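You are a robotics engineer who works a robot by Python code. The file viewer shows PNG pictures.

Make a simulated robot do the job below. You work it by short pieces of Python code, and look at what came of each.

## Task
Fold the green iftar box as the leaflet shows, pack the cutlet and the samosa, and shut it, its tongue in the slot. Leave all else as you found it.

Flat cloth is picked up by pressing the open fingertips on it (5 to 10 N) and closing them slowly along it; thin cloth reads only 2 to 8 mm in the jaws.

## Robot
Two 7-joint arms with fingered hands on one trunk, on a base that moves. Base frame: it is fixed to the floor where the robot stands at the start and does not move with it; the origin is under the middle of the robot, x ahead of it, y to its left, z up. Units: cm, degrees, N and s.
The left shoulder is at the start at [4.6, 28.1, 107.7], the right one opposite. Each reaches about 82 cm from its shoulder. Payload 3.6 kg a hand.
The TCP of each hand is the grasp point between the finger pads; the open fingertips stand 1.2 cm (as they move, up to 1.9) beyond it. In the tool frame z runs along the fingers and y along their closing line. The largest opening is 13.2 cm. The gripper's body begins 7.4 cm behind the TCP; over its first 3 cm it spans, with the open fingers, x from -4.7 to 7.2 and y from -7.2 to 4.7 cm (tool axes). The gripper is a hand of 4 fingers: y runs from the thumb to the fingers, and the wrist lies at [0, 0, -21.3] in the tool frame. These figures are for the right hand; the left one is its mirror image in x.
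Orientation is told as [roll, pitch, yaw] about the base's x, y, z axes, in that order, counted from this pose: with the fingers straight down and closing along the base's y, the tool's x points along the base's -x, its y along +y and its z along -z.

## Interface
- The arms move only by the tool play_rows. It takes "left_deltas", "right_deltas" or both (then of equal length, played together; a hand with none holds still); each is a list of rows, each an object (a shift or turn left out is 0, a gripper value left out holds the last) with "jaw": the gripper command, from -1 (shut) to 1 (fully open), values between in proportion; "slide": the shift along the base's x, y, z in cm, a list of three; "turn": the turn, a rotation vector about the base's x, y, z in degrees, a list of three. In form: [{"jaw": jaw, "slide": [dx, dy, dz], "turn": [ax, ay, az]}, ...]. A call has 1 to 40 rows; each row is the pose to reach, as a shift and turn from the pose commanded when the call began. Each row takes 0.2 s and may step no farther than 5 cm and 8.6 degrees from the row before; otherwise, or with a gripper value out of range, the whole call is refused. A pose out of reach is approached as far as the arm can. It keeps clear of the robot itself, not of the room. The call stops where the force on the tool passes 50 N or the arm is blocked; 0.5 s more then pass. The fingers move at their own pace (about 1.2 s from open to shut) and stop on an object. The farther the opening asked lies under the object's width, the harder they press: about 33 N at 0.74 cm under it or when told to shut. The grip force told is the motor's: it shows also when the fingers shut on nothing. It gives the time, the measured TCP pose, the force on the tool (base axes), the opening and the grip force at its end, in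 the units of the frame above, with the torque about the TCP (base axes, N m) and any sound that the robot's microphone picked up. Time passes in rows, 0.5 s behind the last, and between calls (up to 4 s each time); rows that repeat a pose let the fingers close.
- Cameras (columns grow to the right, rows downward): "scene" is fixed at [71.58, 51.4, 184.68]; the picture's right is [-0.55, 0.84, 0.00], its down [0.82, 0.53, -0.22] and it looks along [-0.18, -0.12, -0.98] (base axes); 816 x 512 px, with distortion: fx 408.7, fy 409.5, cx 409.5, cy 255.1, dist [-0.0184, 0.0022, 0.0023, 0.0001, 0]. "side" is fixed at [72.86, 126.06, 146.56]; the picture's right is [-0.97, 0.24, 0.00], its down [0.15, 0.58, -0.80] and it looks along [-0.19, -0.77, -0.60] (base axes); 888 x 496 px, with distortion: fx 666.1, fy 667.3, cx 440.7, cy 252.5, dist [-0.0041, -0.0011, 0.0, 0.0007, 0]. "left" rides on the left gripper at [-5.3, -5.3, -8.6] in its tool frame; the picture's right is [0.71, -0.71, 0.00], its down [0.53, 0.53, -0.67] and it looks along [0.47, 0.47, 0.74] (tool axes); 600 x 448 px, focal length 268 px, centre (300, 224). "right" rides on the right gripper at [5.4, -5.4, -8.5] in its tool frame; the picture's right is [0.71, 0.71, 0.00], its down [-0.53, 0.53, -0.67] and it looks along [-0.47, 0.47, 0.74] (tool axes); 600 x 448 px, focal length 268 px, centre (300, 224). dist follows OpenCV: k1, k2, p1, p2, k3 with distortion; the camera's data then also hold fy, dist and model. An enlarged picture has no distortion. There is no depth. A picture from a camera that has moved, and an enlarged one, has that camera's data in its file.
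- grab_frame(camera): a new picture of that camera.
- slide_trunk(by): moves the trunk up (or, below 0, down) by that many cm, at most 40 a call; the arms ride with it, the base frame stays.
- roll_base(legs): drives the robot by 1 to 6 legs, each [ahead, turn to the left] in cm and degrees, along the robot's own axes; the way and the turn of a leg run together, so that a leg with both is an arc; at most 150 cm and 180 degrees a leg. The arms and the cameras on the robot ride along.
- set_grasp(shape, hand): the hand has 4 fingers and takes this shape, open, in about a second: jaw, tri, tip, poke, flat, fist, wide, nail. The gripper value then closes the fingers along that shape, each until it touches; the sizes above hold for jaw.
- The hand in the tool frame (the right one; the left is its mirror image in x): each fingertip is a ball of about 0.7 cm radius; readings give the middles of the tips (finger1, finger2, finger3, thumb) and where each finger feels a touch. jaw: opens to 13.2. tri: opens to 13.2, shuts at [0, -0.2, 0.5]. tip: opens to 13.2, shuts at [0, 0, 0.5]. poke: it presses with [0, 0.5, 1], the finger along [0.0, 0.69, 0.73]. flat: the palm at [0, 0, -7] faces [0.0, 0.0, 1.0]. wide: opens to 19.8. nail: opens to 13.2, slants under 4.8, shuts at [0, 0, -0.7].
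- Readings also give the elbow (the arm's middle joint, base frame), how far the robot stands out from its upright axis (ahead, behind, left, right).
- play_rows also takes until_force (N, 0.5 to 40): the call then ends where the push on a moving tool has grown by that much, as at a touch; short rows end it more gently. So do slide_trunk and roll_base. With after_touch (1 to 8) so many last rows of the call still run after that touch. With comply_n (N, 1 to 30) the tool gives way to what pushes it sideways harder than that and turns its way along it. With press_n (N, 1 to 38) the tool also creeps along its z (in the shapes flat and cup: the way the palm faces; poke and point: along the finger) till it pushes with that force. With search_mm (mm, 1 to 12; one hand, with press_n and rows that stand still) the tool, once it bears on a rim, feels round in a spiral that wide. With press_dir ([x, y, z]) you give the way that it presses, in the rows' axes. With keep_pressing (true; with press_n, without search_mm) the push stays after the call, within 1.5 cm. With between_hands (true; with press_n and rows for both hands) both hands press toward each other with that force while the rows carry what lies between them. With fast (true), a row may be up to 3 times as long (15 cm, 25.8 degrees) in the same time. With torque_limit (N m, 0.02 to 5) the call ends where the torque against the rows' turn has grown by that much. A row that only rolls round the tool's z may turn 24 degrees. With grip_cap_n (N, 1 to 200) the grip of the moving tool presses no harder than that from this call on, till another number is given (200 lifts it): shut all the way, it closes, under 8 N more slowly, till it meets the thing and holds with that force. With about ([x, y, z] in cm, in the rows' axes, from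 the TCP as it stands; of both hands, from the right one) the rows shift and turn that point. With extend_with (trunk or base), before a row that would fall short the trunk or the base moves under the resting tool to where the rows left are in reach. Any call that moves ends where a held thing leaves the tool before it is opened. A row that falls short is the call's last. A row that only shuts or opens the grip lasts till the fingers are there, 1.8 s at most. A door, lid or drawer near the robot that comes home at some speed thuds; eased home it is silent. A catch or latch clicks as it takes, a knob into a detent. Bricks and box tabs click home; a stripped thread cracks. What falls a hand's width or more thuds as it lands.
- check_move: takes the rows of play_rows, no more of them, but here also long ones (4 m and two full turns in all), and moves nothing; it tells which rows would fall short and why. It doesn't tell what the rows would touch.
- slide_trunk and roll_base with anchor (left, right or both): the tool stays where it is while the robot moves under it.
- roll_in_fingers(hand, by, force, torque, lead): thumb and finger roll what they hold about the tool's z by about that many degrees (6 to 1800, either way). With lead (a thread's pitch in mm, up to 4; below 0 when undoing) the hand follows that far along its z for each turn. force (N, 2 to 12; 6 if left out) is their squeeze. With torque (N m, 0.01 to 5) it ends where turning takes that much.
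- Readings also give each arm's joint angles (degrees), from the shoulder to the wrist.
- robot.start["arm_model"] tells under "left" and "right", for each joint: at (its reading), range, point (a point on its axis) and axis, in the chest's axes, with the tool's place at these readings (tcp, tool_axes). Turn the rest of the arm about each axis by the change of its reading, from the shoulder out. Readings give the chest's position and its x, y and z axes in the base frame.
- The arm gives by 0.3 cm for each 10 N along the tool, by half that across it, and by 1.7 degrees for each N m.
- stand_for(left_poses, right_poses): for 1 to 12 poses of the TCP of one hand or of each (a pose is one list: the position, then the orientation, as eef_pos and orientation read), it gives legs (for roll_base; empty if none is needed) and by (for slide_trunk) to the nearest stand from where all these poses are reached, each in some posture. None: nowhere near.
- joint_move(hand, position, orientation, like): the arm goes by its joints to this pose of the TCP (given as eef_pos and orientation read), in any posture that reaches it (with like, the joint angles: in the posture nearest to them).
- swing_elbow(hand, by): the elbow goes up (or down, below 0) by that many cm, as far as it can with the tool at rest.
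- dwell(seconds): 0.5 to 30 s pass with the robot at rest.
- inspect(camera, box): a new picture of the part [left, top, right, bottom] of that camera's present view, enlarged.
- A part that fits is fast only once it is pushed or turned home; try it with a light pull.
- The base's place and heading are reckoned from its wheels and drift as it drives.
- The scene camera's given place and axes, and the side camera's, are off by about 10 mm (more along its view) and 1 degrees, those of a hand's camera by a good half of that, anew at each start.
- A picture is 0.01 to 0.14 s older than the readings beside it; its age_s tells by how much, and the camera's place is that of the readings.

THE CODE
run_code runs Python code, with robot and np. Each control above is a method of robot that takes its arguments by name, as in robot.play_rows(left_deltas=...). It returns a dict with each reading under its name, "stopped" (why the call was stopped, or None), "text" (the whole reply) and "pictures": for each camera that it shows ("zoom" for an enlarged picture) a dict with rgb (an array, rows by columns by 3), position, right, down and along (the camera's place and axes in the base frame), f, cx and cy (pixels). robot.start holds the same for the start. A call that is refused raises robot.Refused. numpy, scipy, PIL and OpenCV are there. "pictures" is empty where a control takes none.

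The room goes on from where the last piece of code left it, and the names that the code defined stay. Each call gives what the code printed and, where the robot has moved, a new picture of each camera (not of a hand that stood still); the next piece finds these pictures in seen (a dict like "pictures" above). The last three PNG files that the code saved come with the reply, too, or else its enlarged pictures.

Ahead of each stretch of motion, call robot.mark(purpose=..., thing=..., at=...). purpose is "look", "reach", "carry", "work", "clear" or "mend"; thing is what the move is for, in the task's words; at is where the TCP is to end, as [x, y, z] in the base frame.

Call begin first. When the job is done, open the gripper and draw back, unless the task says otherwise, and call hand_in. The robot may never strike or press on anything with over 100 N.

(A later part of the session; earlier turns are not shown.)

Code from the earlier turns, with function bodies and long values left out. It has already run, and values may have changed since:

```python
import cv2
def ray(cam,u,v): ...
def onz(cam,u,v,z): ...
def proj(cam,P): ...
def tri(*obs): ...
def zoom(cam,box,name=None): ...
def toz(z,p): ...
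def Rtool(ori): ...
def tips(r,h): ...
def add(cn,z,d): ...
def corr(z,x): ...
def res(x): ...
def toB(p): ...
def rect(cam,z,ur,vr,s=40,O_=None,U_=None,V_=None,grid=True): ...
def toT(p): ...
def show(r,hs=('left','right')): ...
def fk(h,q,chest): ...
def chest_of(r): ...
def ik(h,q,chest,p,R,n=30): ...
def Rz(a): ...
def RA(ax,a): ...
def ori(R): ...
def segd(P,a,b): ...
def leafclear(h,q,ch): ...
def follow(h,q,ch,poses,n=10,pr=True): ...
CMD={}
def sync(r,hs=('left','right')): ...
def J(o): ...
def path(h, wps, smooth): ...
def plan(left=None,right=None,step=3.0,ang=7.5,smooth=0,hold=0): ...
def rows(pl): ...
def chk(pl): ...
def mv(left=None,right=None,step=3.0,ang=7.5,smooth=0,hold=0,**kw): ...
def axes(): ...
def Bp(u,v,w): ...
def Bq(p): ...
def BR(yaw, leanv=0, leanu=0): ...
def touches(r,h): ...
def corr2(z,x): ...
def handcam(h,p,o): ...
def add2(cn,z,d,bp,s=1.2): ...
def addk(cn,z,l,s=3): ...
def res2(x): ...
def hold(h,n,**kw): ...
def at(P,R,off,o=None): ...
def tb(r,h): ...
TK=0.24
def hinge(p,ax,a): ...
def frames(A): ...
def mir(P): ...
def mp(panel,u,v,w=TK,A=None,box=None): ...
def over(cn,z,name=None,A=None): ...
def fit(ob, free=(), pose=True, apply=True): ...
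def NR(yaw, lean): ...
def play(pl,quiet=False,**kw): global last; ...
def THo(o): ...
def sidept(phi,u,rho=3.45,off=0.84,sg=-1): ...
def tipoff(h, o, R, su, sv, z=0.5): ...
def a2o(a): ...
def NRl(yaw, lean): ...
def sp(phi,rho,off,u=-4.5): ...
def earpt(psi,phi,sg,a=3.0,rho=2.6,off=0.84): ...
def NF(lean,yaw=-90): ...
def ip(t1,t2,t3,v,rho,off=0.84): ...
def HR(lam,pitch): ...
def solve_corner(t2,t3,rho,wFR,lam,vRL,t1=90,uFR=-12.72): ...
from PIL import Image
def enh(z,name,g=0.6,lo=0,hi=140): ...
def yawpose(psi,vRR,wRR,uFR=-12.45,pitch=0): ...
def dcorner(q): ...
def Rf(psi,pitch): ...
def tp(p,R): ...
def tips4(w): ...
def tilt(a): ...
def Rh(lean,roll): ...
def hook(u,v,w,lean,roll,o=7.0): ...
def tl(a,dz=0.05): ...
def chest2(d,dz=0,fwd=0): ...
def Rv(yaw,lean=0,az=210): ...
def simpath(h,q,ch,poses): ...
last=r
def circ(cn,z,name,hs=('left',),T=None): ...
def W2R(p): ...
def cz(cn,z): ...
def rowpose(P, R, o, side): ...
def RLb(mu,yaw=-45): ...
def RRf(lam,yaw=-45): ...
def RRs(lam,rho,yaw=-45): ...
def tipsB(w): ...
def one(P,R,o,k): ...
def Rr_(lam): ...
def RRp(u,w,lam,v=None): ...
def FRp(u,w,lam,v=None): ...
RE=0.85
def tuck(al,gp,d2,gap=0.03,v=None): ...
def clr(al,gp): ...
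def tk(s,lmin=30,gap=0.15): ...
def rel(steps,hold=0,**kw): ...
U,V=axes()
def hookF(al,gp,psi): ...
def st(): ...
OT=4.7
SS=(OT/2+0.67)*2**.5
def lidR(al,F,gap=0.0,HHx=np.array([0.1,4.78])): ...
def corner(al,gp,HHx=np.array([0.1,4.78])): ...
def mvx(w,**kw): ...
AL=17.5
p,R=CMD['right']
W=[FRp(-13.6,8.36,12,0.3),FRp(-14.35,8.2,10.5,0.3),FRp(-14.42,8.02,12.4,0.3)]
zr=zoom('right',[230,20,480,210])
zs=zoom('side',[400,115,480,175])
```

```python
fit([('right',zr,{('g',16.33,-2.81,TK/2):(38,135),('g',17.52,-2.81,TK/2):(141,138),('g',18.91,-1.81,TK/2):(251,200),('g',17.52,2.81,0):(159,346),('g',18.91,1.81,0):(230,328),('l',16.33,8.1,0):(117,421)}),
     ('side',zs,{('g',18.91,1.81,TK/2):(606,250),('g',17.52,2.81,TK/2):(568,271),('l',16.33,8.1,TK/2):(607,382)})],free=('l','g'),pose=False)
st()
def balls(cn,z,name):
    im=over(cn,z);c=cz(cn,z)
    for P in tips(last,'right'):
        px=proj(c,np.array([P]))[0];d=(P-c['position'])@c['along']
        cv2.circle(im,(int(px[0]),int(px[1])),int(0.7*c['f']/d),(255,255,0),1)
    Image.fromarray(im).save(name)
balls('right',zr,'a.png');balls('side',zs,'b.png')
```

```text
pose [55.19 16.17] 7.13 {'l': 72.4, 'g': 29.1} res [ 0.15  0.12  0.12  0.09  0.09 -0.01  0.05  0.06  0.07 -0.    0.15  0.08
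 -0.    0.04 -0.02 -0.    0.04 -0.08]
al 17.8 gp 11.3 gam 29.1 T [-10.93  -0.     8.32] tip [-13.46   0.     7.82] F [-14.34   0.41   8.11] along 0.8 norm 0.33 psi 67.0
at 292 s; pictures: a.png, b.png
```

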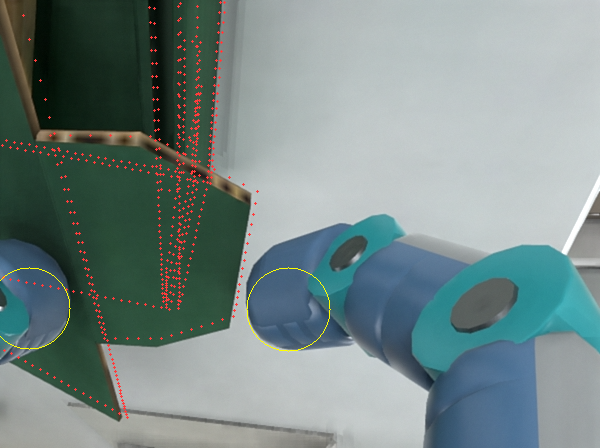

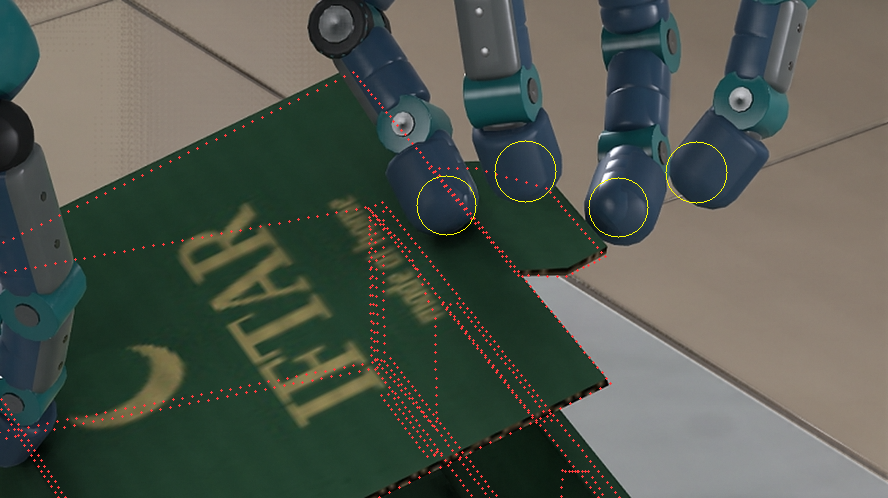

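```python
def foldpose(al,gp,th=8,gap=0.12):
    C=corner(al,gp)[0];F=C+0.72*np.array([-np.cos(np.radians(th)),np.sin(np.radians(th))])
    l,Rr,d1=lidR(al,F,gap);return F,l,Rr,d1
W=[]
for al,gp,gap in[(17.6,12,0.05),(17.4,20,0.15),(17.3,30,0.2),(17.3,40,0.15),(17.3,52,0.12)]:
    F,l,Rr,d1=foldpose(al,gp,8,gap);print(al,gp,F.round(2),round(l,1),Rr.round(2),round(d1,2));W.append(FRp(F[0],F[1],l,0.3))
robot.mark(purpose='work',thing='tongue of the iftar box',at=[float(x) for x in W[-1][0]])
r=mvx(W,step=0.22,ang=3)
zr=zoom('right',[230,20,480,210]); Image.fromarray(zr['rgb']).save('a.png')
zs=zoom('side',[400,125,480,185]); Image.fromarray(zs['rgb']).save('b.png')
```

```text
17.6 12 [-14.22   7.97] 13.3 [-10.06   8.95] 0.65
17.4 20 [-14.15   7.58] 19.9 [-10.13   9.03] 0.56
17.3 30 [-13.98   7.14] 27.0 [-10.18   9.08] 0.51
17.3 40 [-13.74   6.76] 31.7 [-10.11   9.01] 0.6
17.3 52 [-13.37   6.37] 36.7 [-9.95  8.93] 0.77
t 294.0 stopped None {}
  right tcp [-12.46   1.68   9.04] [-7.7, -48.9, 67.4] F [-0.3, -0.3, 1.2] w 4.73 gf 0.0 tips [[-13.21, 0.21, 6.44], [-14.61, 3.7, 8.5], [-11.16, 3.75, 10.97], [-9.69, 0.25, 8.97]] touch []
at 294 s; pictures: scene, right, side, a.png, b.png
```

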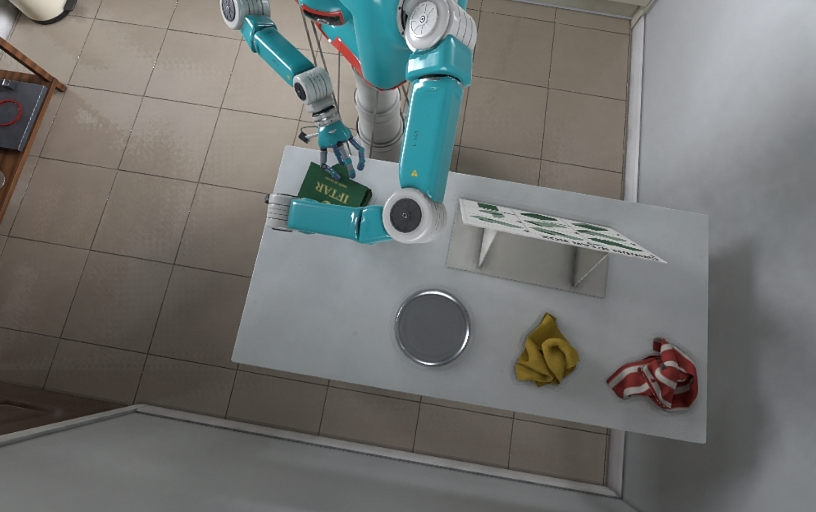

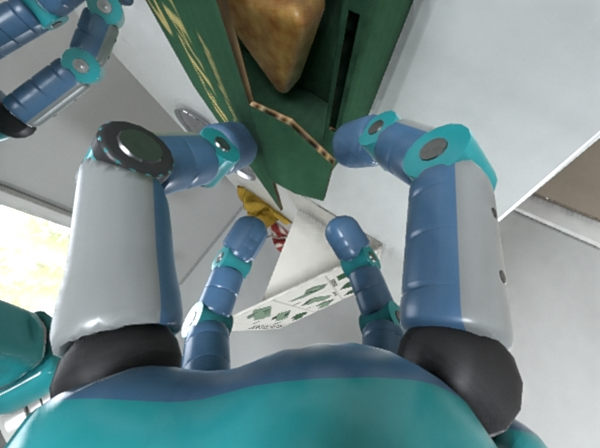

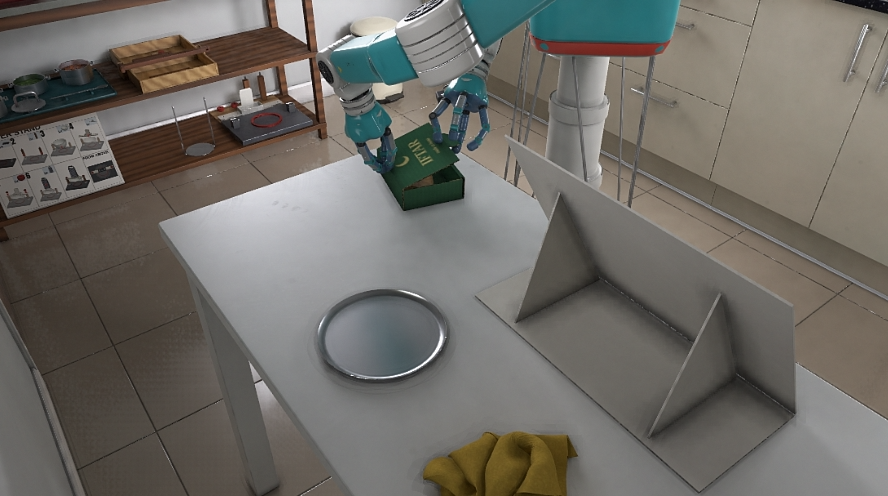

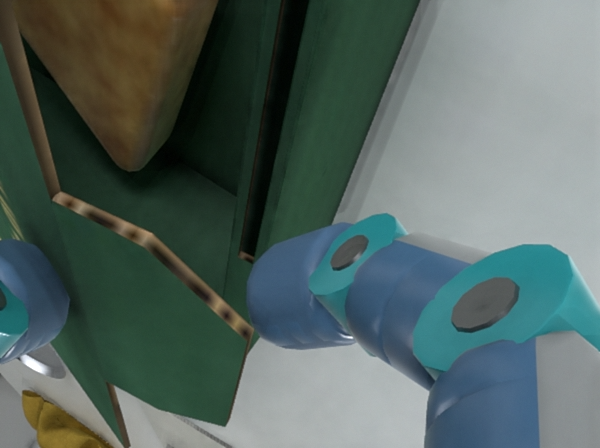

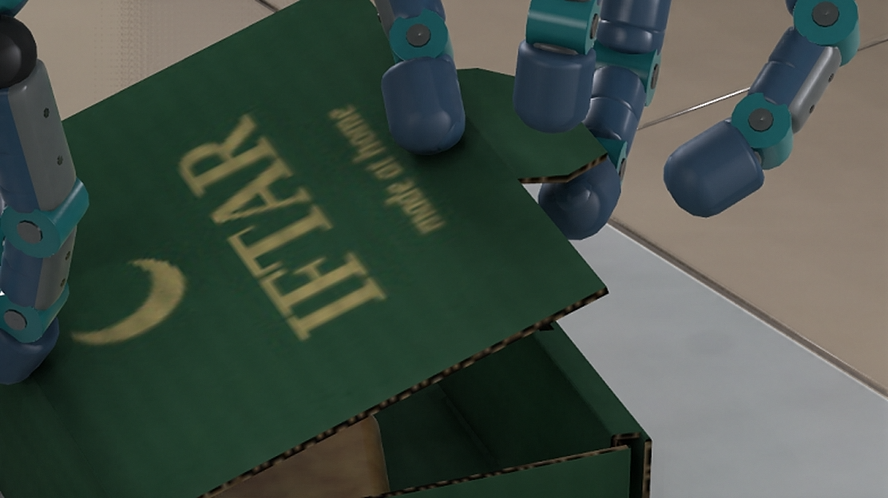

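```python
W=[FRp(-13.75,7.2,36.7,0.3),FRp(-13.8,9.5,36.7,0.3),FRp(-13.6,11.4,36.7,0.3)]
robot.mark(purpose='mend',thing='tongue of the iftar box',at=[float(x) for x in W[-1][0]])
r=mvx(W,step=0.7,ang=3)
zr=zoom('right',[230,20,480,210]); Image.fromarray(zr['rgb']).save('a.png')
zs=zoom('side',[400,100,480,160]); Image.fromarray(zs['rgb']).save('b.png')
```

```text
t 296.0 stopped None {}
  right tcp [-12.74   1.84  14.05] [-7.6, -48.9, 67.3] F [0.1, -0.4, 0.3] w 4.73 gf 0.0 tips [[-13.5, 0.37, 11.45], [-14.89, 3.86, 13.52], [-11.44, 3.91, 15.98], [-9.97, 0.4, 13.97]] touch []
at 296 s; pictures: scene, right, side, a.png, b.png
```

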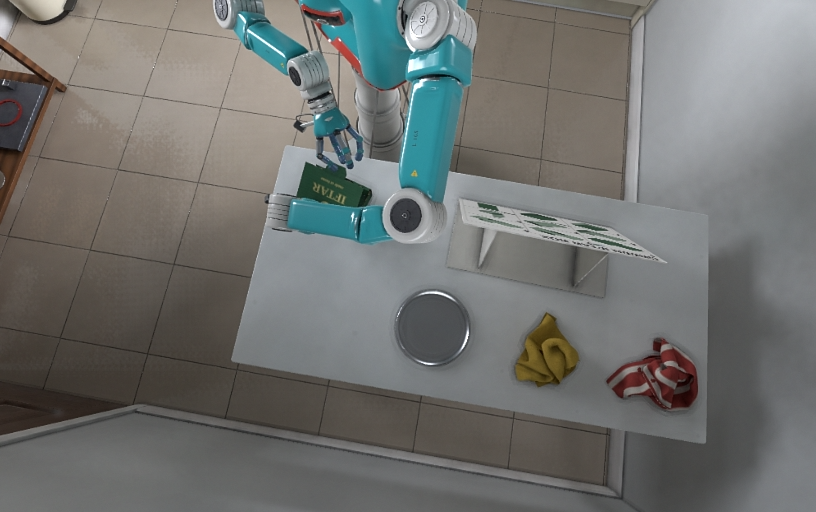

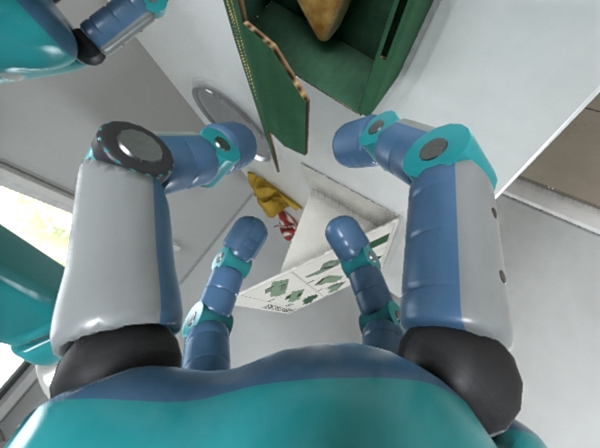

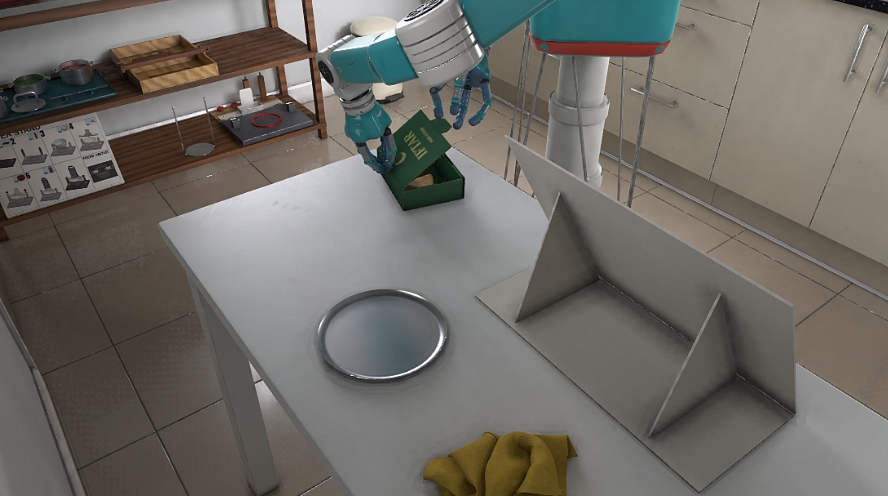

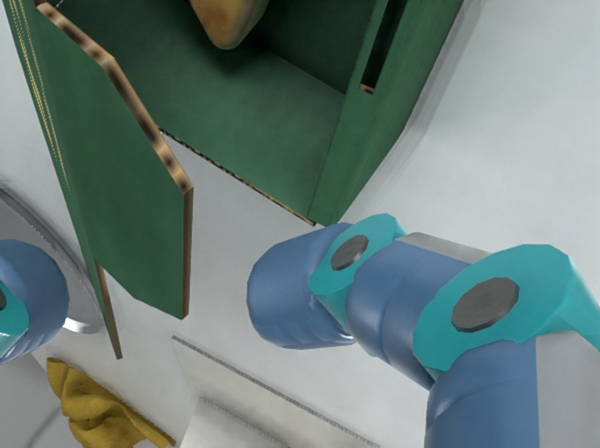

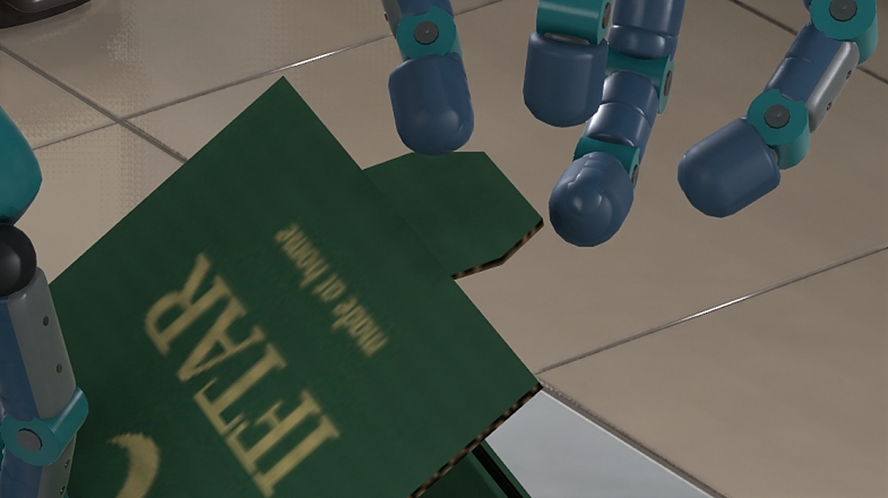

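```python
fit([('right',zr,{('g',16.33,-2.81,TK/2):(43,7),('g',17.52,-2.81,TK/2):(106,60),('g',18.91,-1.81,TK/2):(188,191),('g',17.52,2.81,0):(134,299),('g',18.91,1.81,0):(182,319),('l',16.33,8.1,0):(116,359)}),
     ('side',zs,{('g',18.91,1.81,TK/2):(542,222),('g',17.52,2.81,TK/2):(502,261),('l',16.33,8.1,TK/2):(541,385),('l',16.33,-8.1,0):(283,76),('g',18.91,-1.81,0):(484,152)})],free=('l','g'),pose=False)
st()
balls('right',zr,'a.png');balls('side',zs,'b.png')
print(tipsB((*CMD['right'],OT)).round(2))
```

```text
pose [55.19 16.17] 7.13 {'l': 54.2, 'g': 28.6} res [ 0.06  0.22  0.12  0.23  0.1   0.1   0.02  0.1   0.04  0.11 -0.01  0.12
 -0.01  0.05 -0.03 -0.01 -0.03 -0.06 -0.05 -0.07 -0.05  0.01]
al 36.0 gp -7.3 gam 28.6 T [-9.28 -0.   11.59] tip [-11.84  -0.    11.92] F [-13.5    0.37  11.45] along 1.59 norm -0.8 psi 117.0
[[-13.6    0.3   11.4 ]
 [-15.1    3.76  13.41]
 [-11.68   3.76  15.97]
 [-10.18   0.3   13.95]]
at 296 s; pictures: a.png, b.png
```

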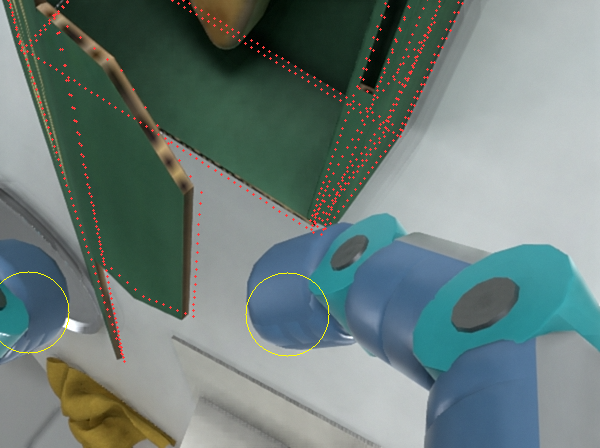

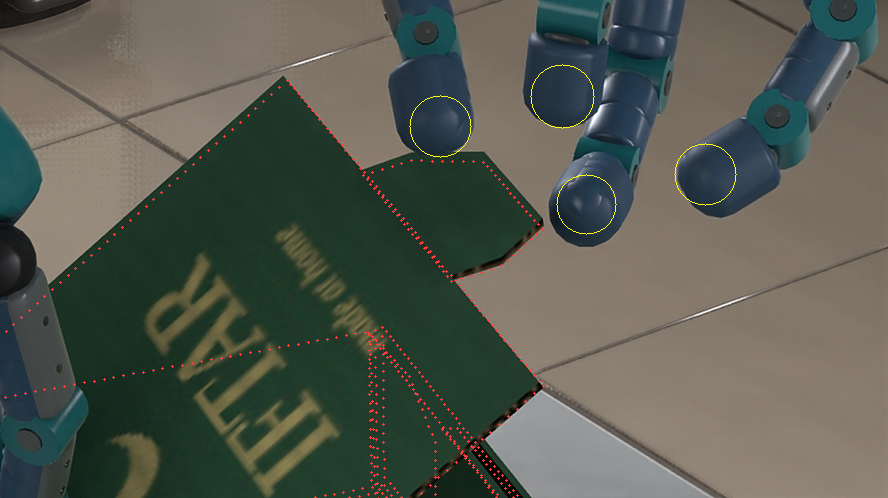

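```python
def pinF(al,gam,th=26):
    C=corner(al,gam-al)[0];return C+0.72*np.array([-np.cos(np.radians(th)),np.sin(np.radians(th))])
F0=pinF(36,28.6);print(F0.round(2))
d=np.array([np.cos(np.radians(31)),-np.sin(np.radians(31))])
Fs=[np.array([-13.3,12.3]),F0-0.5*d,F0,F0+0.5*d]+[pinF(a,g) for a,g in[(37.5,60),(35,67),(32,73)]]
print(np.round(Fs,2).tolist())
W=[FRp(F[0],F[1],36.7,0.3) for F in Fs]
robot.mark(purpose='work',thing='tongue of the iftar box',at=[float(x) for x in W[-1][0]])
pl1=plan(right=W[:2],step=0.5);c0=CMD['right'];CMD['right']=W[1][:2];pl2=plan(right=W[2:],step=0.22);CMD['right']=c0
pl={'right':pl1['right']+pl2['right']};print(len(pl['right']))
r=play(pl);CMD['right']=pl['right'][-1][:2]
zr=zoom('right',[230,20,480,210]); Image.fromarray(zr['rgb']).save('a.png')
zs=zoom('side',[400,105,480,165]); Image.fromarray(zs['rgb']).save('b.png')
```

```text
[-12.47  12.37]
[[-13.3, 12.3], [-12.9, 12.62], [-12.47, 12.37], [-12.05, 12.11], [-12.18, 11.28], [-12.3, 10.48], [-12.41, 9.64]]
19
t 300.2 stopped None {}
  right tcp [-11.39   1.72  12.22] [-7.6, -48.9, 67.4] F [1.3, -0.2, -0.4] w 4.73 gf 0.0 tips [[-12.1, 0.21, 9.55], [-13.54, 3.74, 11.69], [-10.09, 3.79, 14.15], [-8.61, 0.29, 12.14]] touch []
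at 300 s; pictures: scene, right, side, a.png, b.png
```

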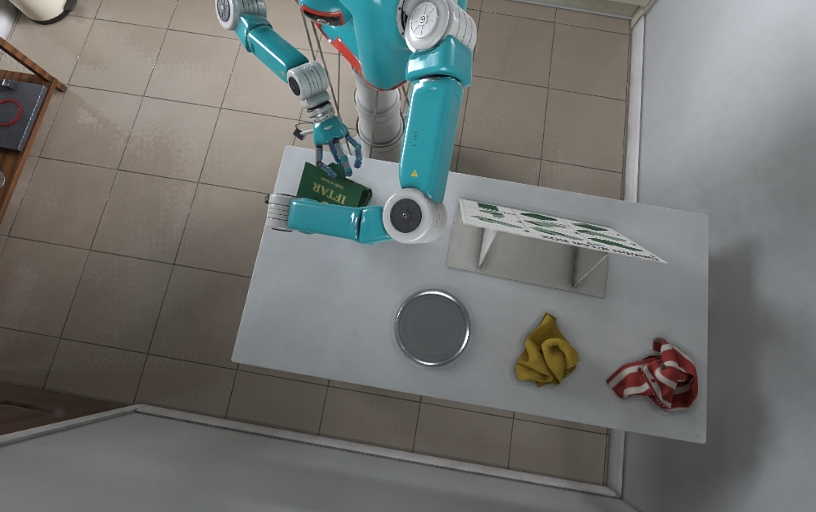

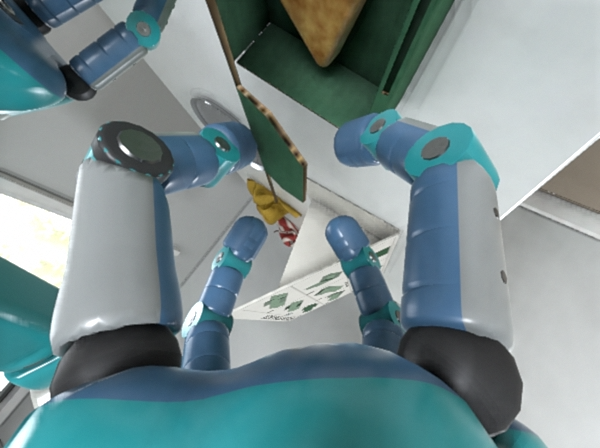

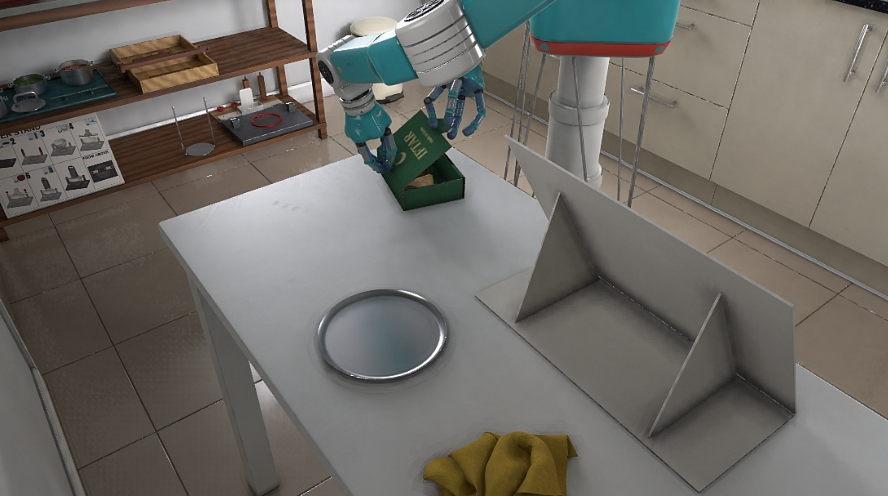

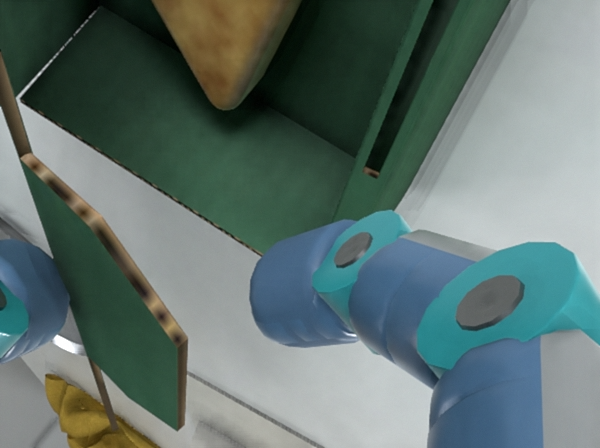

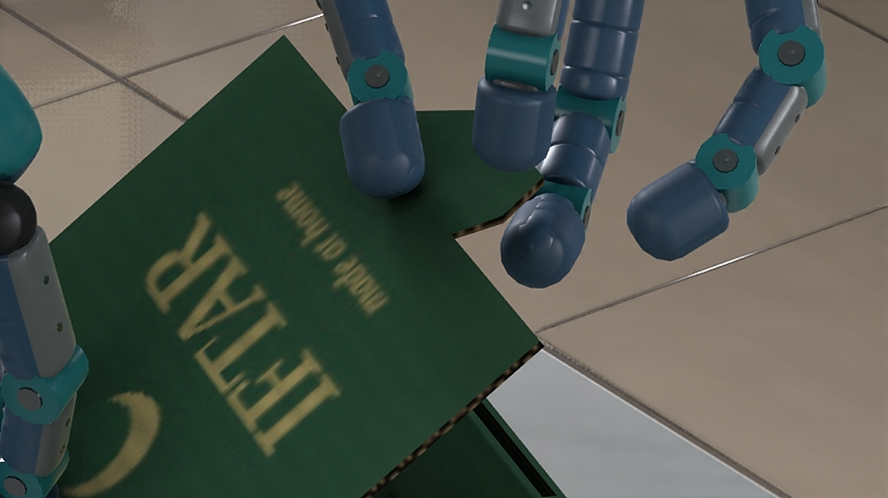

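```python
import math
H0=(0.1,4.78)
def geo(a,g):
    T=(H0[0]-11.6*math.cos(a),H0[1]+11.6*math.sin(a));gp=g-a
    return T,(-math.cos(gp),-math.sin(gp))
def segc(A,t,L,c):
    s=min(L,max(0,(c[0]-A[0])*t[0]+(c[1]-A[1])*t[1]));q=(A[0]+s*t[0],A[1]+s*t[1]);d=(q[0]-c[0],q[1]-c[1]);n=math.hypot(*d)+1e-9
    return q,(d[0]/n,d[1]/n),n
FIX=[((-11.88,w),0.12) for w in np.arange(4.56,2.0,-0.08)]+[((-11.8,4.6),0.08),((-11.25,4.6),0.08),((-11.15,4.58),0.1)]
def circs(F,lam,ss,sh=True):
    # nose balls and shoulders of the two lower fingers, in (u,w); last entry: body id
    l=math.radians(lam);e=np.array([math.cos(l),math.sin(l)]);m=np.array([-math.sin(l),math.cos(l)]);F=np.array(F);Rr=F+ss*e
    cs=[(F,0.7),(Rr,0.7)]
    if sh: cs+=[(F-0.35*e+0.2*m,0.92),(Rr+0.35*e+0.2*m,0.92)]
    return cs
def sim(way,a0,g0,mu=0.0,kl=1.2,el=28,arest=36,grest=28.6,err=(0,0),sh=True,mur=0.3,n=14,trace=False,dss=0):
    a,g=math.radians(a0),math.radians(g0);gr=math.radians(grest);ar=math.radians(arest);el=math.radians(el)
    K=30.;out=[];fm=0
    way=np.array(way,float);P=[]
    for A,B in zip(way,way[1:]):
        m=max(2,int(max(np.linalg.norm(B[:2]-A[:2]),abs(B[2]-A[2])*0.06,abs(B[3]-A[3]))/0.01))
        P+=[(A+(B-A)*(i+1)/m,i==m-1) for i in range(m)]
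    st_={};prev=circs(way[0,:2]+err,way[0,2],way[0,3]+dss,sh);pl=way[0,2]
    for x,mark in P:
        cs=circs(x[:2]+err,x[2],x[3]+dss,sh);dl=math.radians(x[2]-pl)
        allc=[(c,r,c-pc,dl,mu) for (c,r),(pc,_) in zip(cs,prev)]
        for it in range(n):
            T,t=geo(a,g);e=(-math.cos(a),math.sin(a));Q=np.array([-kl*(a-ar),-(g-gr)]);Hs=np.diag([kl+0.3,1.3]);rec=[];Nf=0
            if a<0: Q[0]-=3000*a;Hs[0,0]+=3000
            fx=[(c,r,(0,0),0,mur) for c,r in FIX] if T[1]<7.6 else []
            for i,(c,r,dc,dw,m_) in enumerate(allc+fx):
                for b,(A,tt,L) in enumerate(((H0,e,11.6),(T,t,2.46))):
                    if b==0 and i>=len(allc): continue
                    q,nn,d=segc(A,tt,L,c);pen=r+0.12-d
                    if pen<=0: st_.pop((i,b),None);continue
                    q=(q[0]-0.12*nn[0],q[1]-0.12*nn[1])
                    Jm=np.array([[q[1]-H0[1],-(q[1]-T[1])*b],[-(q[0]-H0[0]),(q[0]-T[0])*b]]);nv=np.array(nn);tv=np.array([-nn[1],nn[0]])
                    jn=nv@Jm;jt=tv@Jm;N=K*pen;Q+=N*jn;Hs+=K*np.outer(jn,jn)
                    if i<len(allc): Nf=max(Nf,N)
                    if m_>0:
                        s=st_.get((i,b),0.)-((tv@np.array(dc)+dw*r) if it==0 else 0);lim=m_*N/K;stick=abs(s)<lim;s=max(-lim,min(lim,s))
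                        Q-=K*s*jt;Hs+=(K if stick else 0.3*K)*np.outer(jt,jt);rec.append(((i,b),s,jt))
            dq=np.linalg.solve(Hs,Q);sc=min(1,0.002/(abs(dq[0])+1e-12),0.01/(abs(dq[1])+1e-12));dq*=sc
            a+=dq[0];g+=dq[1]
            for k,s,jt in rec: st_[k]=s+jt@dq
            gr=min(max(gr,g-el),g+el)
        fm=max(fm,Nf);prev=cs;pl=x[2]
        if mark: out.append((round(math.degrees(a)),round(math.degrees(g))))
    T,t=geo(a,g)
    return out,round(math.degrees(gr)),(round(T[0]+2.58*t[0],2),round(T[1]+2.58*t[1],2)),round(fm,2)
w1=[(-13.15,10.55,14,3.7),(-13.32,10.07,17,3.7),(-13.41,9.51,21,3.7),(-13.45,8.88,26,3.7),(-13.42,8.36,31,3.7)]
w3=[(F[0],F[1],36.7,4.27) for F in Fs]
import time;t0=time.time()
for mu in(0,0.1,0.2,0.3,0.5):
    print(mu,sim(w1,26.9,30.1,mu),sim(w3,36,28.6,mu),sim(w3,36,28.6,mu,err=(-0.06,-0.1))[0][-1],round(time.time()-t0,1))
```

```text
0 ([(25, 32), (22, 32), (20, 34), (17, 34)], 29, (-13.47, 7.39), 0.04) ([(36, 29), (36, 29), (32, 30), (28, 30), (25, 31), (21, 32)], 29, (-13.27, 8.45), 0.42) (35, 29) 1.5
0.1 ([(25, 33), (23, 33), (20, 34), (17, 34)], 29, (-13.46, 7.39), 0.06) ([(36, 29), (36, 29), (39, 48), (36, 29), (36, 29), (35, 29)], 29, (-11.94, 11.77), 0.22) (35, 29) 3.0
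0.2 ([(26, 34), (23, 33), (20, 34), (17, 34)], 29, (-13.45, 7.4), 0.06) ([(36, 29), (36, 29), (39, 48), (36, 29), (36, 29), (35, 29)], 29, (-11.94, 11.77), 0.22) (35, 29) 3.9
0.3 ([(25, 32), (22, 32), (20, 34), (17, 36)], 29, (-13.43, 7.41), 0.08) ([(36, 29), (36, 29), (39, 48), (36, 29), (36, 29), (35, 29)], 29, (-11.94, 11.77), 0.22) (35, 29) 4.8
0.5 ([(25, 31), (22, 32), (20, 35), (19, 43)], 29, (-13.22, 7.55), 0.11) ([(36, 29), (36, 29), (39, 48), (36, 29), (36, 29), (35, 29)], 29, (-11.94, 11.77), 0.22) (35, 29) 5.6
at 300 s; pictures: none, as the robot has not moved
```

```python
def sim(way,a0,g0,mu=0.0,kl=1.2,el=28,arest=36,grest=28.6,err=(0,0),sh=True,mur=0.3,n=12,dss=0,creep=0.0):
    a,g=math.radians(a0),math.radians(g0);gr=math.radians(grest);ar=math.radians(arest);el=math.radians(el)
    K=30.;out=[];fm=0
    way=np.array(way,float);P=[]
    for A,B in zip(way,way[1:]):
        m=max(2,int(max(np.linalg.norm(B[:2]-A[:2]),abs(B[2]-A[2])*0.06,abs(B[3]-A[3]))/0.006))
        P+=[(A+(B-A)*(i+1)/m,i==m-1) for i in range(m)]
    st_={};prev=circs(way[0,:2]+err,way[0,2],way[0,3]+dss,sh);pl=way[0,2]
    for x,mark in P:
        cs=circs(x[:2]+err,x[2],x[3]+dss,sh);dl=math.radians(x[2]-pl)
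        allc=[(c,r,c-pc,dl,mu) for (c,r),(pc,_) in zip(cs,prev)];done=set()
        for it in range(n):
            T,t=geo(a,g);e=(-math.cos(a),math.sin(a));Q=np.array([-kl*(a-ar),-(g-gr)]);Hs=np.diag([kl+0.3,1.3]);rec=[];Nf=0;lims={}
            if a<0: Q[0]-=3000*a;Hs[0,0]+=3000
            fx=[(c,r,(0,0),0,mur) for c,r in FIX] if T[1]<7.6 else []
            for i,(c,r,dc,dw,m_) in enumerate(allc+fx):
                for b,(A,tt,L) in enumerate(((H0,e,11.6),(T,t,2.46))):
                    if b==0 and i>=len(allc): continue
                    q,nn,d=segc(A,tt,L,c);pen=r+0.12-d
                    if pen<=0: continue
                    q=(q[0]-0.12*nn[0],q[1]-0.12*nn[1])
                    Jm=np.array([[q[1]-H0[1],-(q[1]-T[1])*b],[-(q[0]-H0[0]),(q[0]-T[0])*b]]);nv=np.array(nn);tv=np.array([-nn[1],nn[0]])
                    jn=nv@Jm;jt=tv@Jm;N=K*pen;Q+=N*jn;Hs+=K*np.outer(jn,jn)
                    if i<len(allc): Nf=max(Nf,N)
                    if m_>0:
                        s=st_.get((i,b),0.)
                        if (i,b) not in done: s-=tv@np.array(dc)+dw*r;done.add((i,b))
                        lim=m_*N/K;sc_=max(-lim,min(lim,s));lims[(i,b)]=lim
                        Q-=K*sc_*jt;Hs+=K*(1 if abs(s)<=lim else max(lim/abs(s),0.05))*np.outer(jt,jt);rec.append(((i,b),s,jt))
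            dq=np.linalg.solve(Hs,Q);sc=min(1,0.002/(abs(dq[0])+1e-12),0.01/(abs(dq[1])+1e-12));dq*=sc
            a+=dq[0];g+=dq[1]
            for k,s,jt in rec: st_[k]=s+jt@dq
            if abs(dq).max()<2e-6: break
        st_={k:max(-l,min(l,st_[k]))*(1-creep) for k,l in lims.items()}
        gr=min(max(gr,g-el),g+el)
        fm=max(fm,Nf);prev=cs;pl=x[2]
        if mark: out.append((round(math.degrees(a)),round(math.degrees(g))))
    T,t=geo(a,g)
    return out,round(math.degrees(gr)),(round(T[0]+2.58*t[0],2),round(T[1]+2.58*t[1],2)),round(fm,2)
t0=time.time()
for mu in(0,0.1,0.2,0.3,0.5,0.8):
    print(mu,sim(w1,26.9,30.1,mu)[0],sim(w3,36,28.6,mu)[0],sim(w3,36,28.6,mu,err=(-0.06,-0.1))[0][-1],sim(w3,36,28.6,mu,err=(-0.12,-0.2))[0][-1],round(time.time()-t0,1))
```

```text
0 [(25, 32), (22, 32), (20, 34), (17, 34)] [(36, 29), (36, 29), (32, 30), (28, 30), (25, 31), (21, 32)] (35, 29) (34, 29) 1.0
0.1 [(25, 33), (22, 33), (20, 34), (17, 34)] [(36, 29), (36, 29), (39, 48), (37, 58), (35, 65), (32, 71)] (35, 29) (34, 29) 2.1
0.2 [(25, 33), (23, 33), (20, 34), (17, 35)] [(36, 29), (36, 29), (39, 48), (37, 58), (35, 65), (32, 71)] (32, 71) (34, 29) 3.2
0.3 [(25, 33), (23, 34), (20, 34), (17, 35)] [(36, 29), (36, 29), (39, 48), (37, 58), (35, 65), (32, 71)] (32, 71) (34, 29) 4.3
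0.5 [(25, 33), (24, 39), (23, 46), (22, 53)] [(36, 29), (36, 29), (39, 48), (37, 58), (35, 65), (32, 71)] (32, 71) (32, 70) 4.9
0.8 [(25, 33), (24, 39), (23, 46), (22, 53)] [(36, 29), (36, 29), (39, 48), (37, 58), (35, 65), (32, 71)] (32, 71) (32, 70) 5.5
at 300 s; pictures: none, as the robot has not moved
```

```python
tl=tips(last,'left');print('left tips SS',[round(float(np.linalg.norm(tl[i]-tl[(i+1)%4])),2) for i in range(4)],last['left_width'])
def Eend(al,gam):
    T,t=geo(np.radians(al),np.radians(gam));return np.array(T)+2.46*np.array(t)
def grooveF(al,gam,lam,ss=1.0):
    l=np.radians(lam);e=np.array([np.cos(l),np.sin(l)]);ax=np.array([np.sin(l),-np.cos(l)]);E=Eend(al,gam);gp=gam-al
    fl=np.degrees(np.arcsin(ss/2/0.82))
    if gp<=lam-fl: return E-np.sqrt(0.82**2-ss**2/4)*ax-ss/2*e
    ps=np.arccos(1-ss*np.sin(np.radians(max(lam-gp,0)))/0.82);g=np.radians(gp)
    return E+0.82*(np.cos(ps)*np.array([-np.sin(g),np.cos(g)])+np.sin(ps)*np.array([-np.cos(g),-np.sin(g)]))
for lam0,lam1 in[(50,50),(55,55),(52,62)]:
    seq=[(36,28.6),(40,50),(42,68),(42,82),(42,93)];L=np.linspace(lam0,lam1,5)
    G=[grooveF(a,g,l) for (a,g),l in zip(seq,L)]
    w=[(*(G[0]-0.6*d),lam0,1.0)]+[(*F,l,1.0) for F,l in zip(G,L)];print(lam0,lam1,np.round(w,2).tolist())
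    for sh in(True,False):
      for mu in(0,0.5):
        print('  sh',sh,'mu',mu,[sim(w,36,28.6,mu,err=np.array(e),sh=sh)[0][-1] for e in[(0,0),(.13,.22),(-.13,-.22),(.2,-.12),(-.2,.12)]])
```

```text
left tips SS [0.83, 0.85, 0.69, 0.73] 0.0
50 50 [[-13.06, 12.26, 50.0, 1.0], [-12.54, 11.95, 50.0, 1.0], [-12.03, 11.84, 50.0, 1.0], [-11.55, 11.52, 50.0, 1.0], [-11.21, 11.13, 50.0, 1.0], [-10.71, 11.15, 50.0, 1.0]]
  sh True mu 0 [(29, 63), (31, 64), (28, 61), (27, 61), (43, 87)]
  sh True mu 0.5 [(44, 95), (45, 94), (45, 97), (44, 104), (44, 88)]
  sh False mu 0 [(31, 63), (34, 76), (29, 61), (29, 61), (43, 87)]
  sh False mu 0.5 [(44, 95), (45, 94), (45, 96), (44, 102), (44, 88)]
55 55 [[-13.06, 12.19, 55.0, 1.0], [-12.54, 11.88, 55.0, 1.0], [-12.03, 11.77, 55.0, 1.0], [-11.55, 11.44, 55.0, 1.0], [-11.22, 11.01, 55.0, 1.0], [-10.86, 10.85, 55.0, 1.0]]
  sh True mu 0 [(42, 93), (43, 93), (40, 93), (44, 101), (42, 86)]
  sh True mu 0.5 [(43, 93), (44, 93), (44, 95), (43, 101), (43, 87)]
  sh False mu 0 [(42, 93), (43, 93), (41, 93), (42, 100), (42, 86)]
  sh False mu 0.5 [(43, 93), (44, 93), (44, 95), (43, 100), (43, 87)]
52 62 [[-13.06, 12.23, 52.0, 1.0], [-12.54, 11.92, 52.0, 1.0], [-12.03, 11.78, 54.5, 1.0], [-11.55, 11.4, 57.0, 1.0], [-11.22, 10.91, 59.5, 1.0], [-10.89, 10.62, 62.0, 1.0]]
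  sh True mu 0 [(42, 93), (43, 93), (41, 93), (42, 100), (42, 87)]
  sh True mu 0.5 [(43, 93), (43, 93), (43, 95), (43, 100), (42, 87)]
  sh False mu 0 [(42, 93), (43, 93), (41, 93), (42, 100), (42, 87)]
  sh False mu 0.5 [(43, 93), (43, 93), (43, 95), (43, 100), (42, 87)]
at 300 s; pictures: none, as the robot has not moved
```

```python
def Fp(F,lam,o,v=0.2): return one((F[0],v,F[1]),Rr_(lam),o,0)
OG=0.4;SG=(OG/2+0.67)*2**.5
seq=[(36,28.6),(40,50),(41.5,68),(41,82),(40,92)];L=np.linspace(54,58,5)
G=[grooveF(a,g,l,SG) for (a,g),l in zip(seq,L)]
w=[(*(G[0]-0.6*d),54,SG)]+[(*F,l,SG) for F,l in zip(G,L)];print(np.round(w,2).tolist())
for sh in(True,False):
  for mu in(0,0.5):
    print('  sh',sh,'mu',mu,[sim(w,36,28.6,mu,err=np.array(e),sh=sh,dss=ds)[0][-1] for e,ds in[((0,0),0),((.17,.28),0),((-.17,-.28),0),((.2,-.12),0),((-.2,.12),0),((0,0),.15),((0,0),-.25)]])
WA=[Fp((-13.3,10.6),42,4.1),Fp((-13.5,11.6),50,2.0),Fp(G[0]-0.7*d,54,OG)]
WB=[Fp(F,l,OG) for F,l in zip(G,L)]
chk(plan(right=WA+WB,step=0.6,ang=5))
```

```text
[[-13.04, 12.05, 54.0, 1.23], [-12.52, 11.74, 54.0, 1.23], [-12.01, 11.62, 55.0, 1.23], [-11.59, 11.21, 56.0, 1.23], [-11.33, 10.7, 57.0, 1.23], [-11.12, 10.38, 58.0, 1.23]]
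  sh True mu 0 [(40, 92), (42, 92), (38, 92), (42, 100), (40, 85), (40, 91), (40, 92)]
  sh True mu 0.5 [(41, 92), (42, 92), (42, 94), (41, 101), (41, 85), (41, 92), (41, 93)]
  sh False mu 0 [(40, 92), (42, 92), (38, 92), (40, 100), (40, 85), (40, 91), (40, 92)]
  sh False mu 0.5 [(41, 92), (42, 92), (42, 94), (41, 100), (41, 85), (41, 92), (41, 93)]
rows 10 every row is in reach
right fingertips at the last pose, as now bent (base frame): [[44.4, 13.8, 86.5], [41.9, 17.0, 88.0], [44.1, 17.3, 91.6], [46.6, 14.1, 90.2]]
right model q [ 31.   3. -80.  98.  -7. -41. -73.] elb [ 21. -26.  97.] leaf [71.6 45.4 30. ] err 0.0
at 300 s; pictures: scene, side
```

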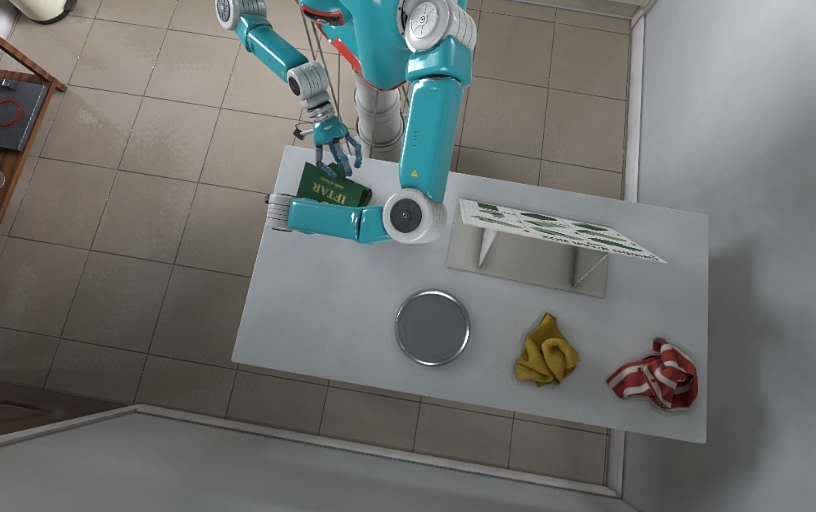

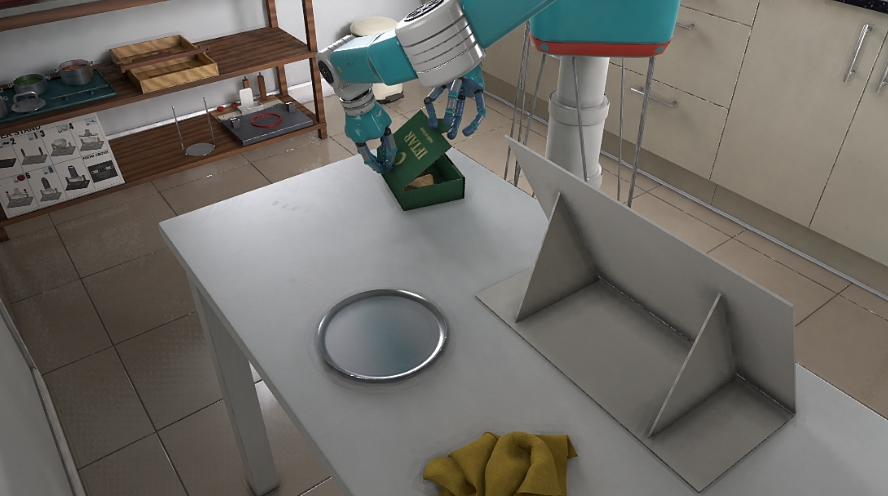

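```python
robot.mark(purpose='mend',thing='tongue of the iftar box',at=[float(x) for x in WA[-1][0]])
r=mvx(WA,step=0.6,ang=4,hold=1)
zr=zoom('right',[200,40,420,204]); Image.fromarray(zr['rgb']).save('c.png')
zs=zoom('side',[400,100,480,160])
balls('right',zr,'a.png');balls('side',zs,'b.png')
print(tipsB((*CMD['right'],OG)).round(2))
```

```text
t 302.1 stopped None {}
  right tcp [-13.3    0.43  13.11] [-34.1, -54.8, 88.6] F [-0.3, -0.2, 0.3] w 0.68 gf 0.1 tips [[-13.04, 0.11, 12.01], [-13.79, 1.5, 12.51], [-12.89, 1.31, 13.76], [-12.23, 0.14, 13.18]] touch []
[[-13.12   0.2   12.1 ]
 [-13.71   1.2   12.52]
 [-12.99   1.2   13.52]
 [-12.4    0.2   13.09]]
at 302 s; pictures: scene, right, side, c.png, a.png, b.png
```

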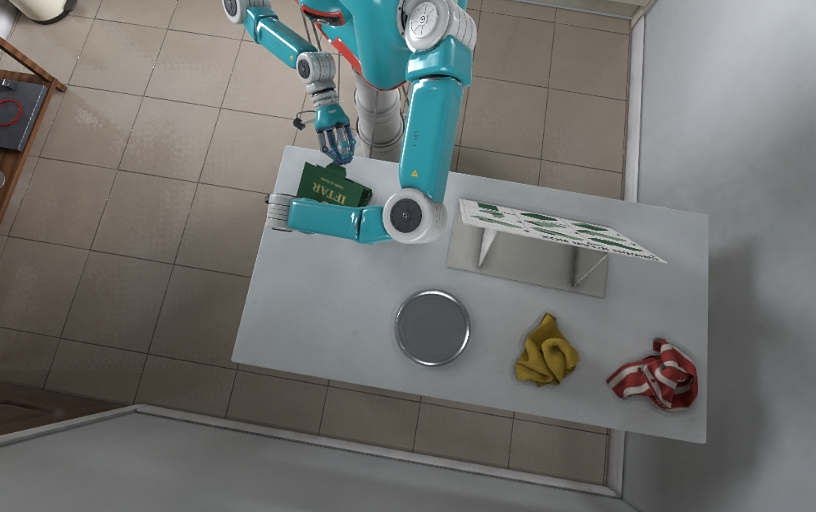

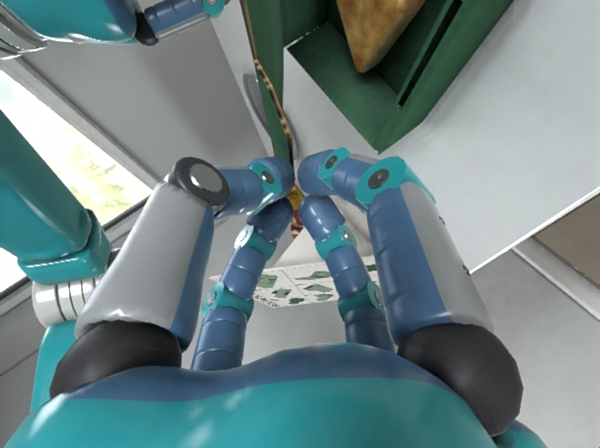

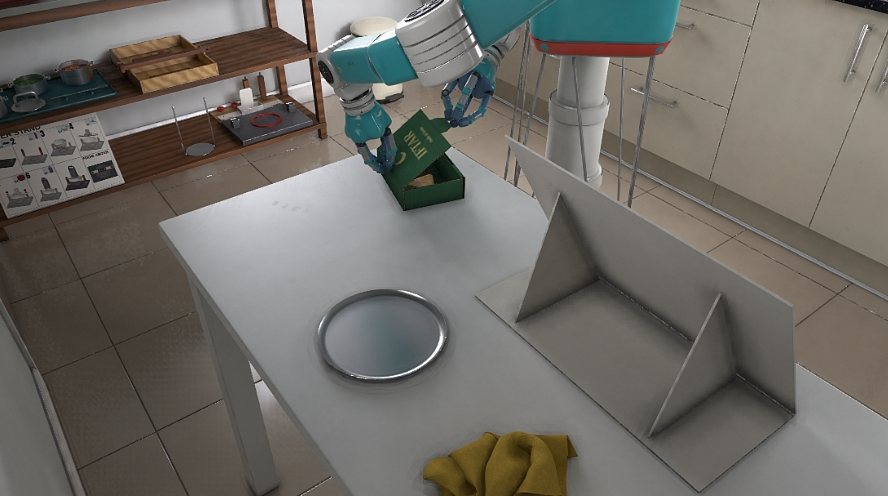

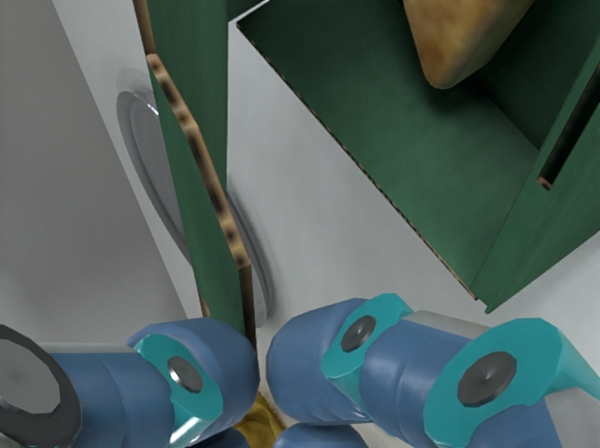

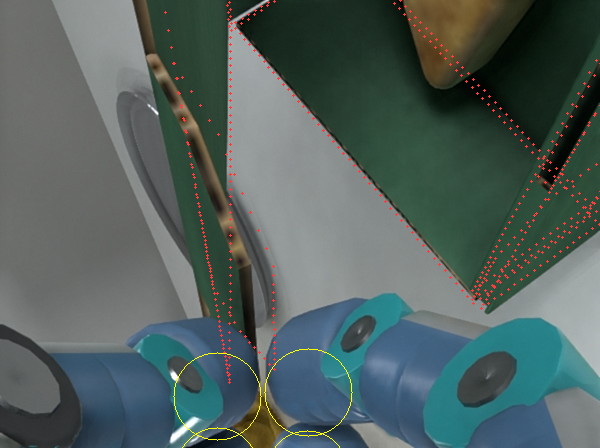

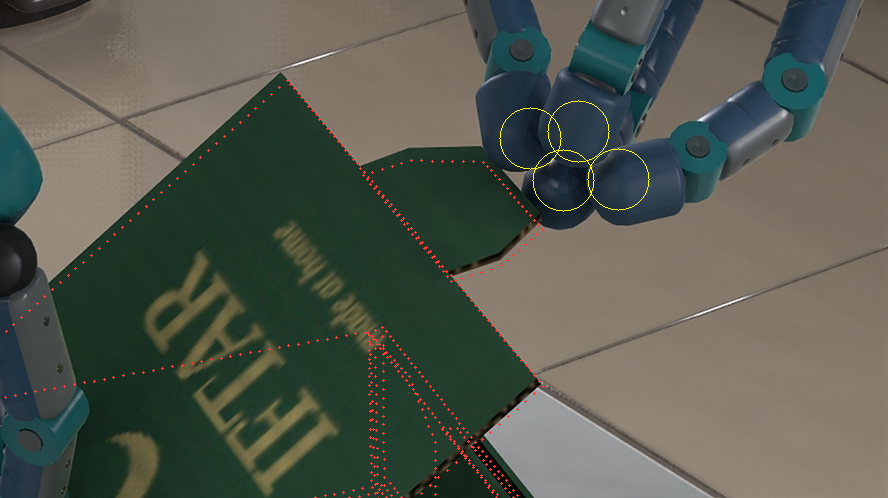

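```python
def Fq(F,lam,o,ocmd,v=0.2):
    p,R,_=Fp(F,lam,o,v);return (p,R,ocmd)
sh_=np.array([0.1,0.15])
WB=[Fq(G[0]-0.3*d+sh_,54,OG,0.06)]+[Fq(F+sh_,l,OG,0.06) for F,l in zip(G,L)]
robot.mark(purpose='work',thing='tongue of the iftar box',at=[float(x) for x in WB[-1][0]])
r=mvx(WB,step=0.2,ang=3,until_force=14)
zr=zoom('right',[200,40,420,204]); Image.fromarray(zr['rgb']).save('a.png')
zs=zoom('side',[400,100,480,160]); Image.fromarray(zs['rgb']).save('b.png')
print(r['left_wrist_force'])
```

```text
t 305.4 stopped None {}
  right tcp [-11.18   0.48  11.46] [-41.1, -55.2, 94.5] F [-1.6, -0.4, 2.2] w 0.0 gf 14.6 tips [[-10.82, 0.53, 10.76], [-11.19, 1.02, 11.06], [-10.79, 1.13, 11.71], [-10.63, 0.56, 11.34]] touch [[-10.41, 0.76, 10.66], None, None, None]
[2.5, -1.1, 2.6]
at 305 s; pictures: scene, right, side, a.png, b.png
```

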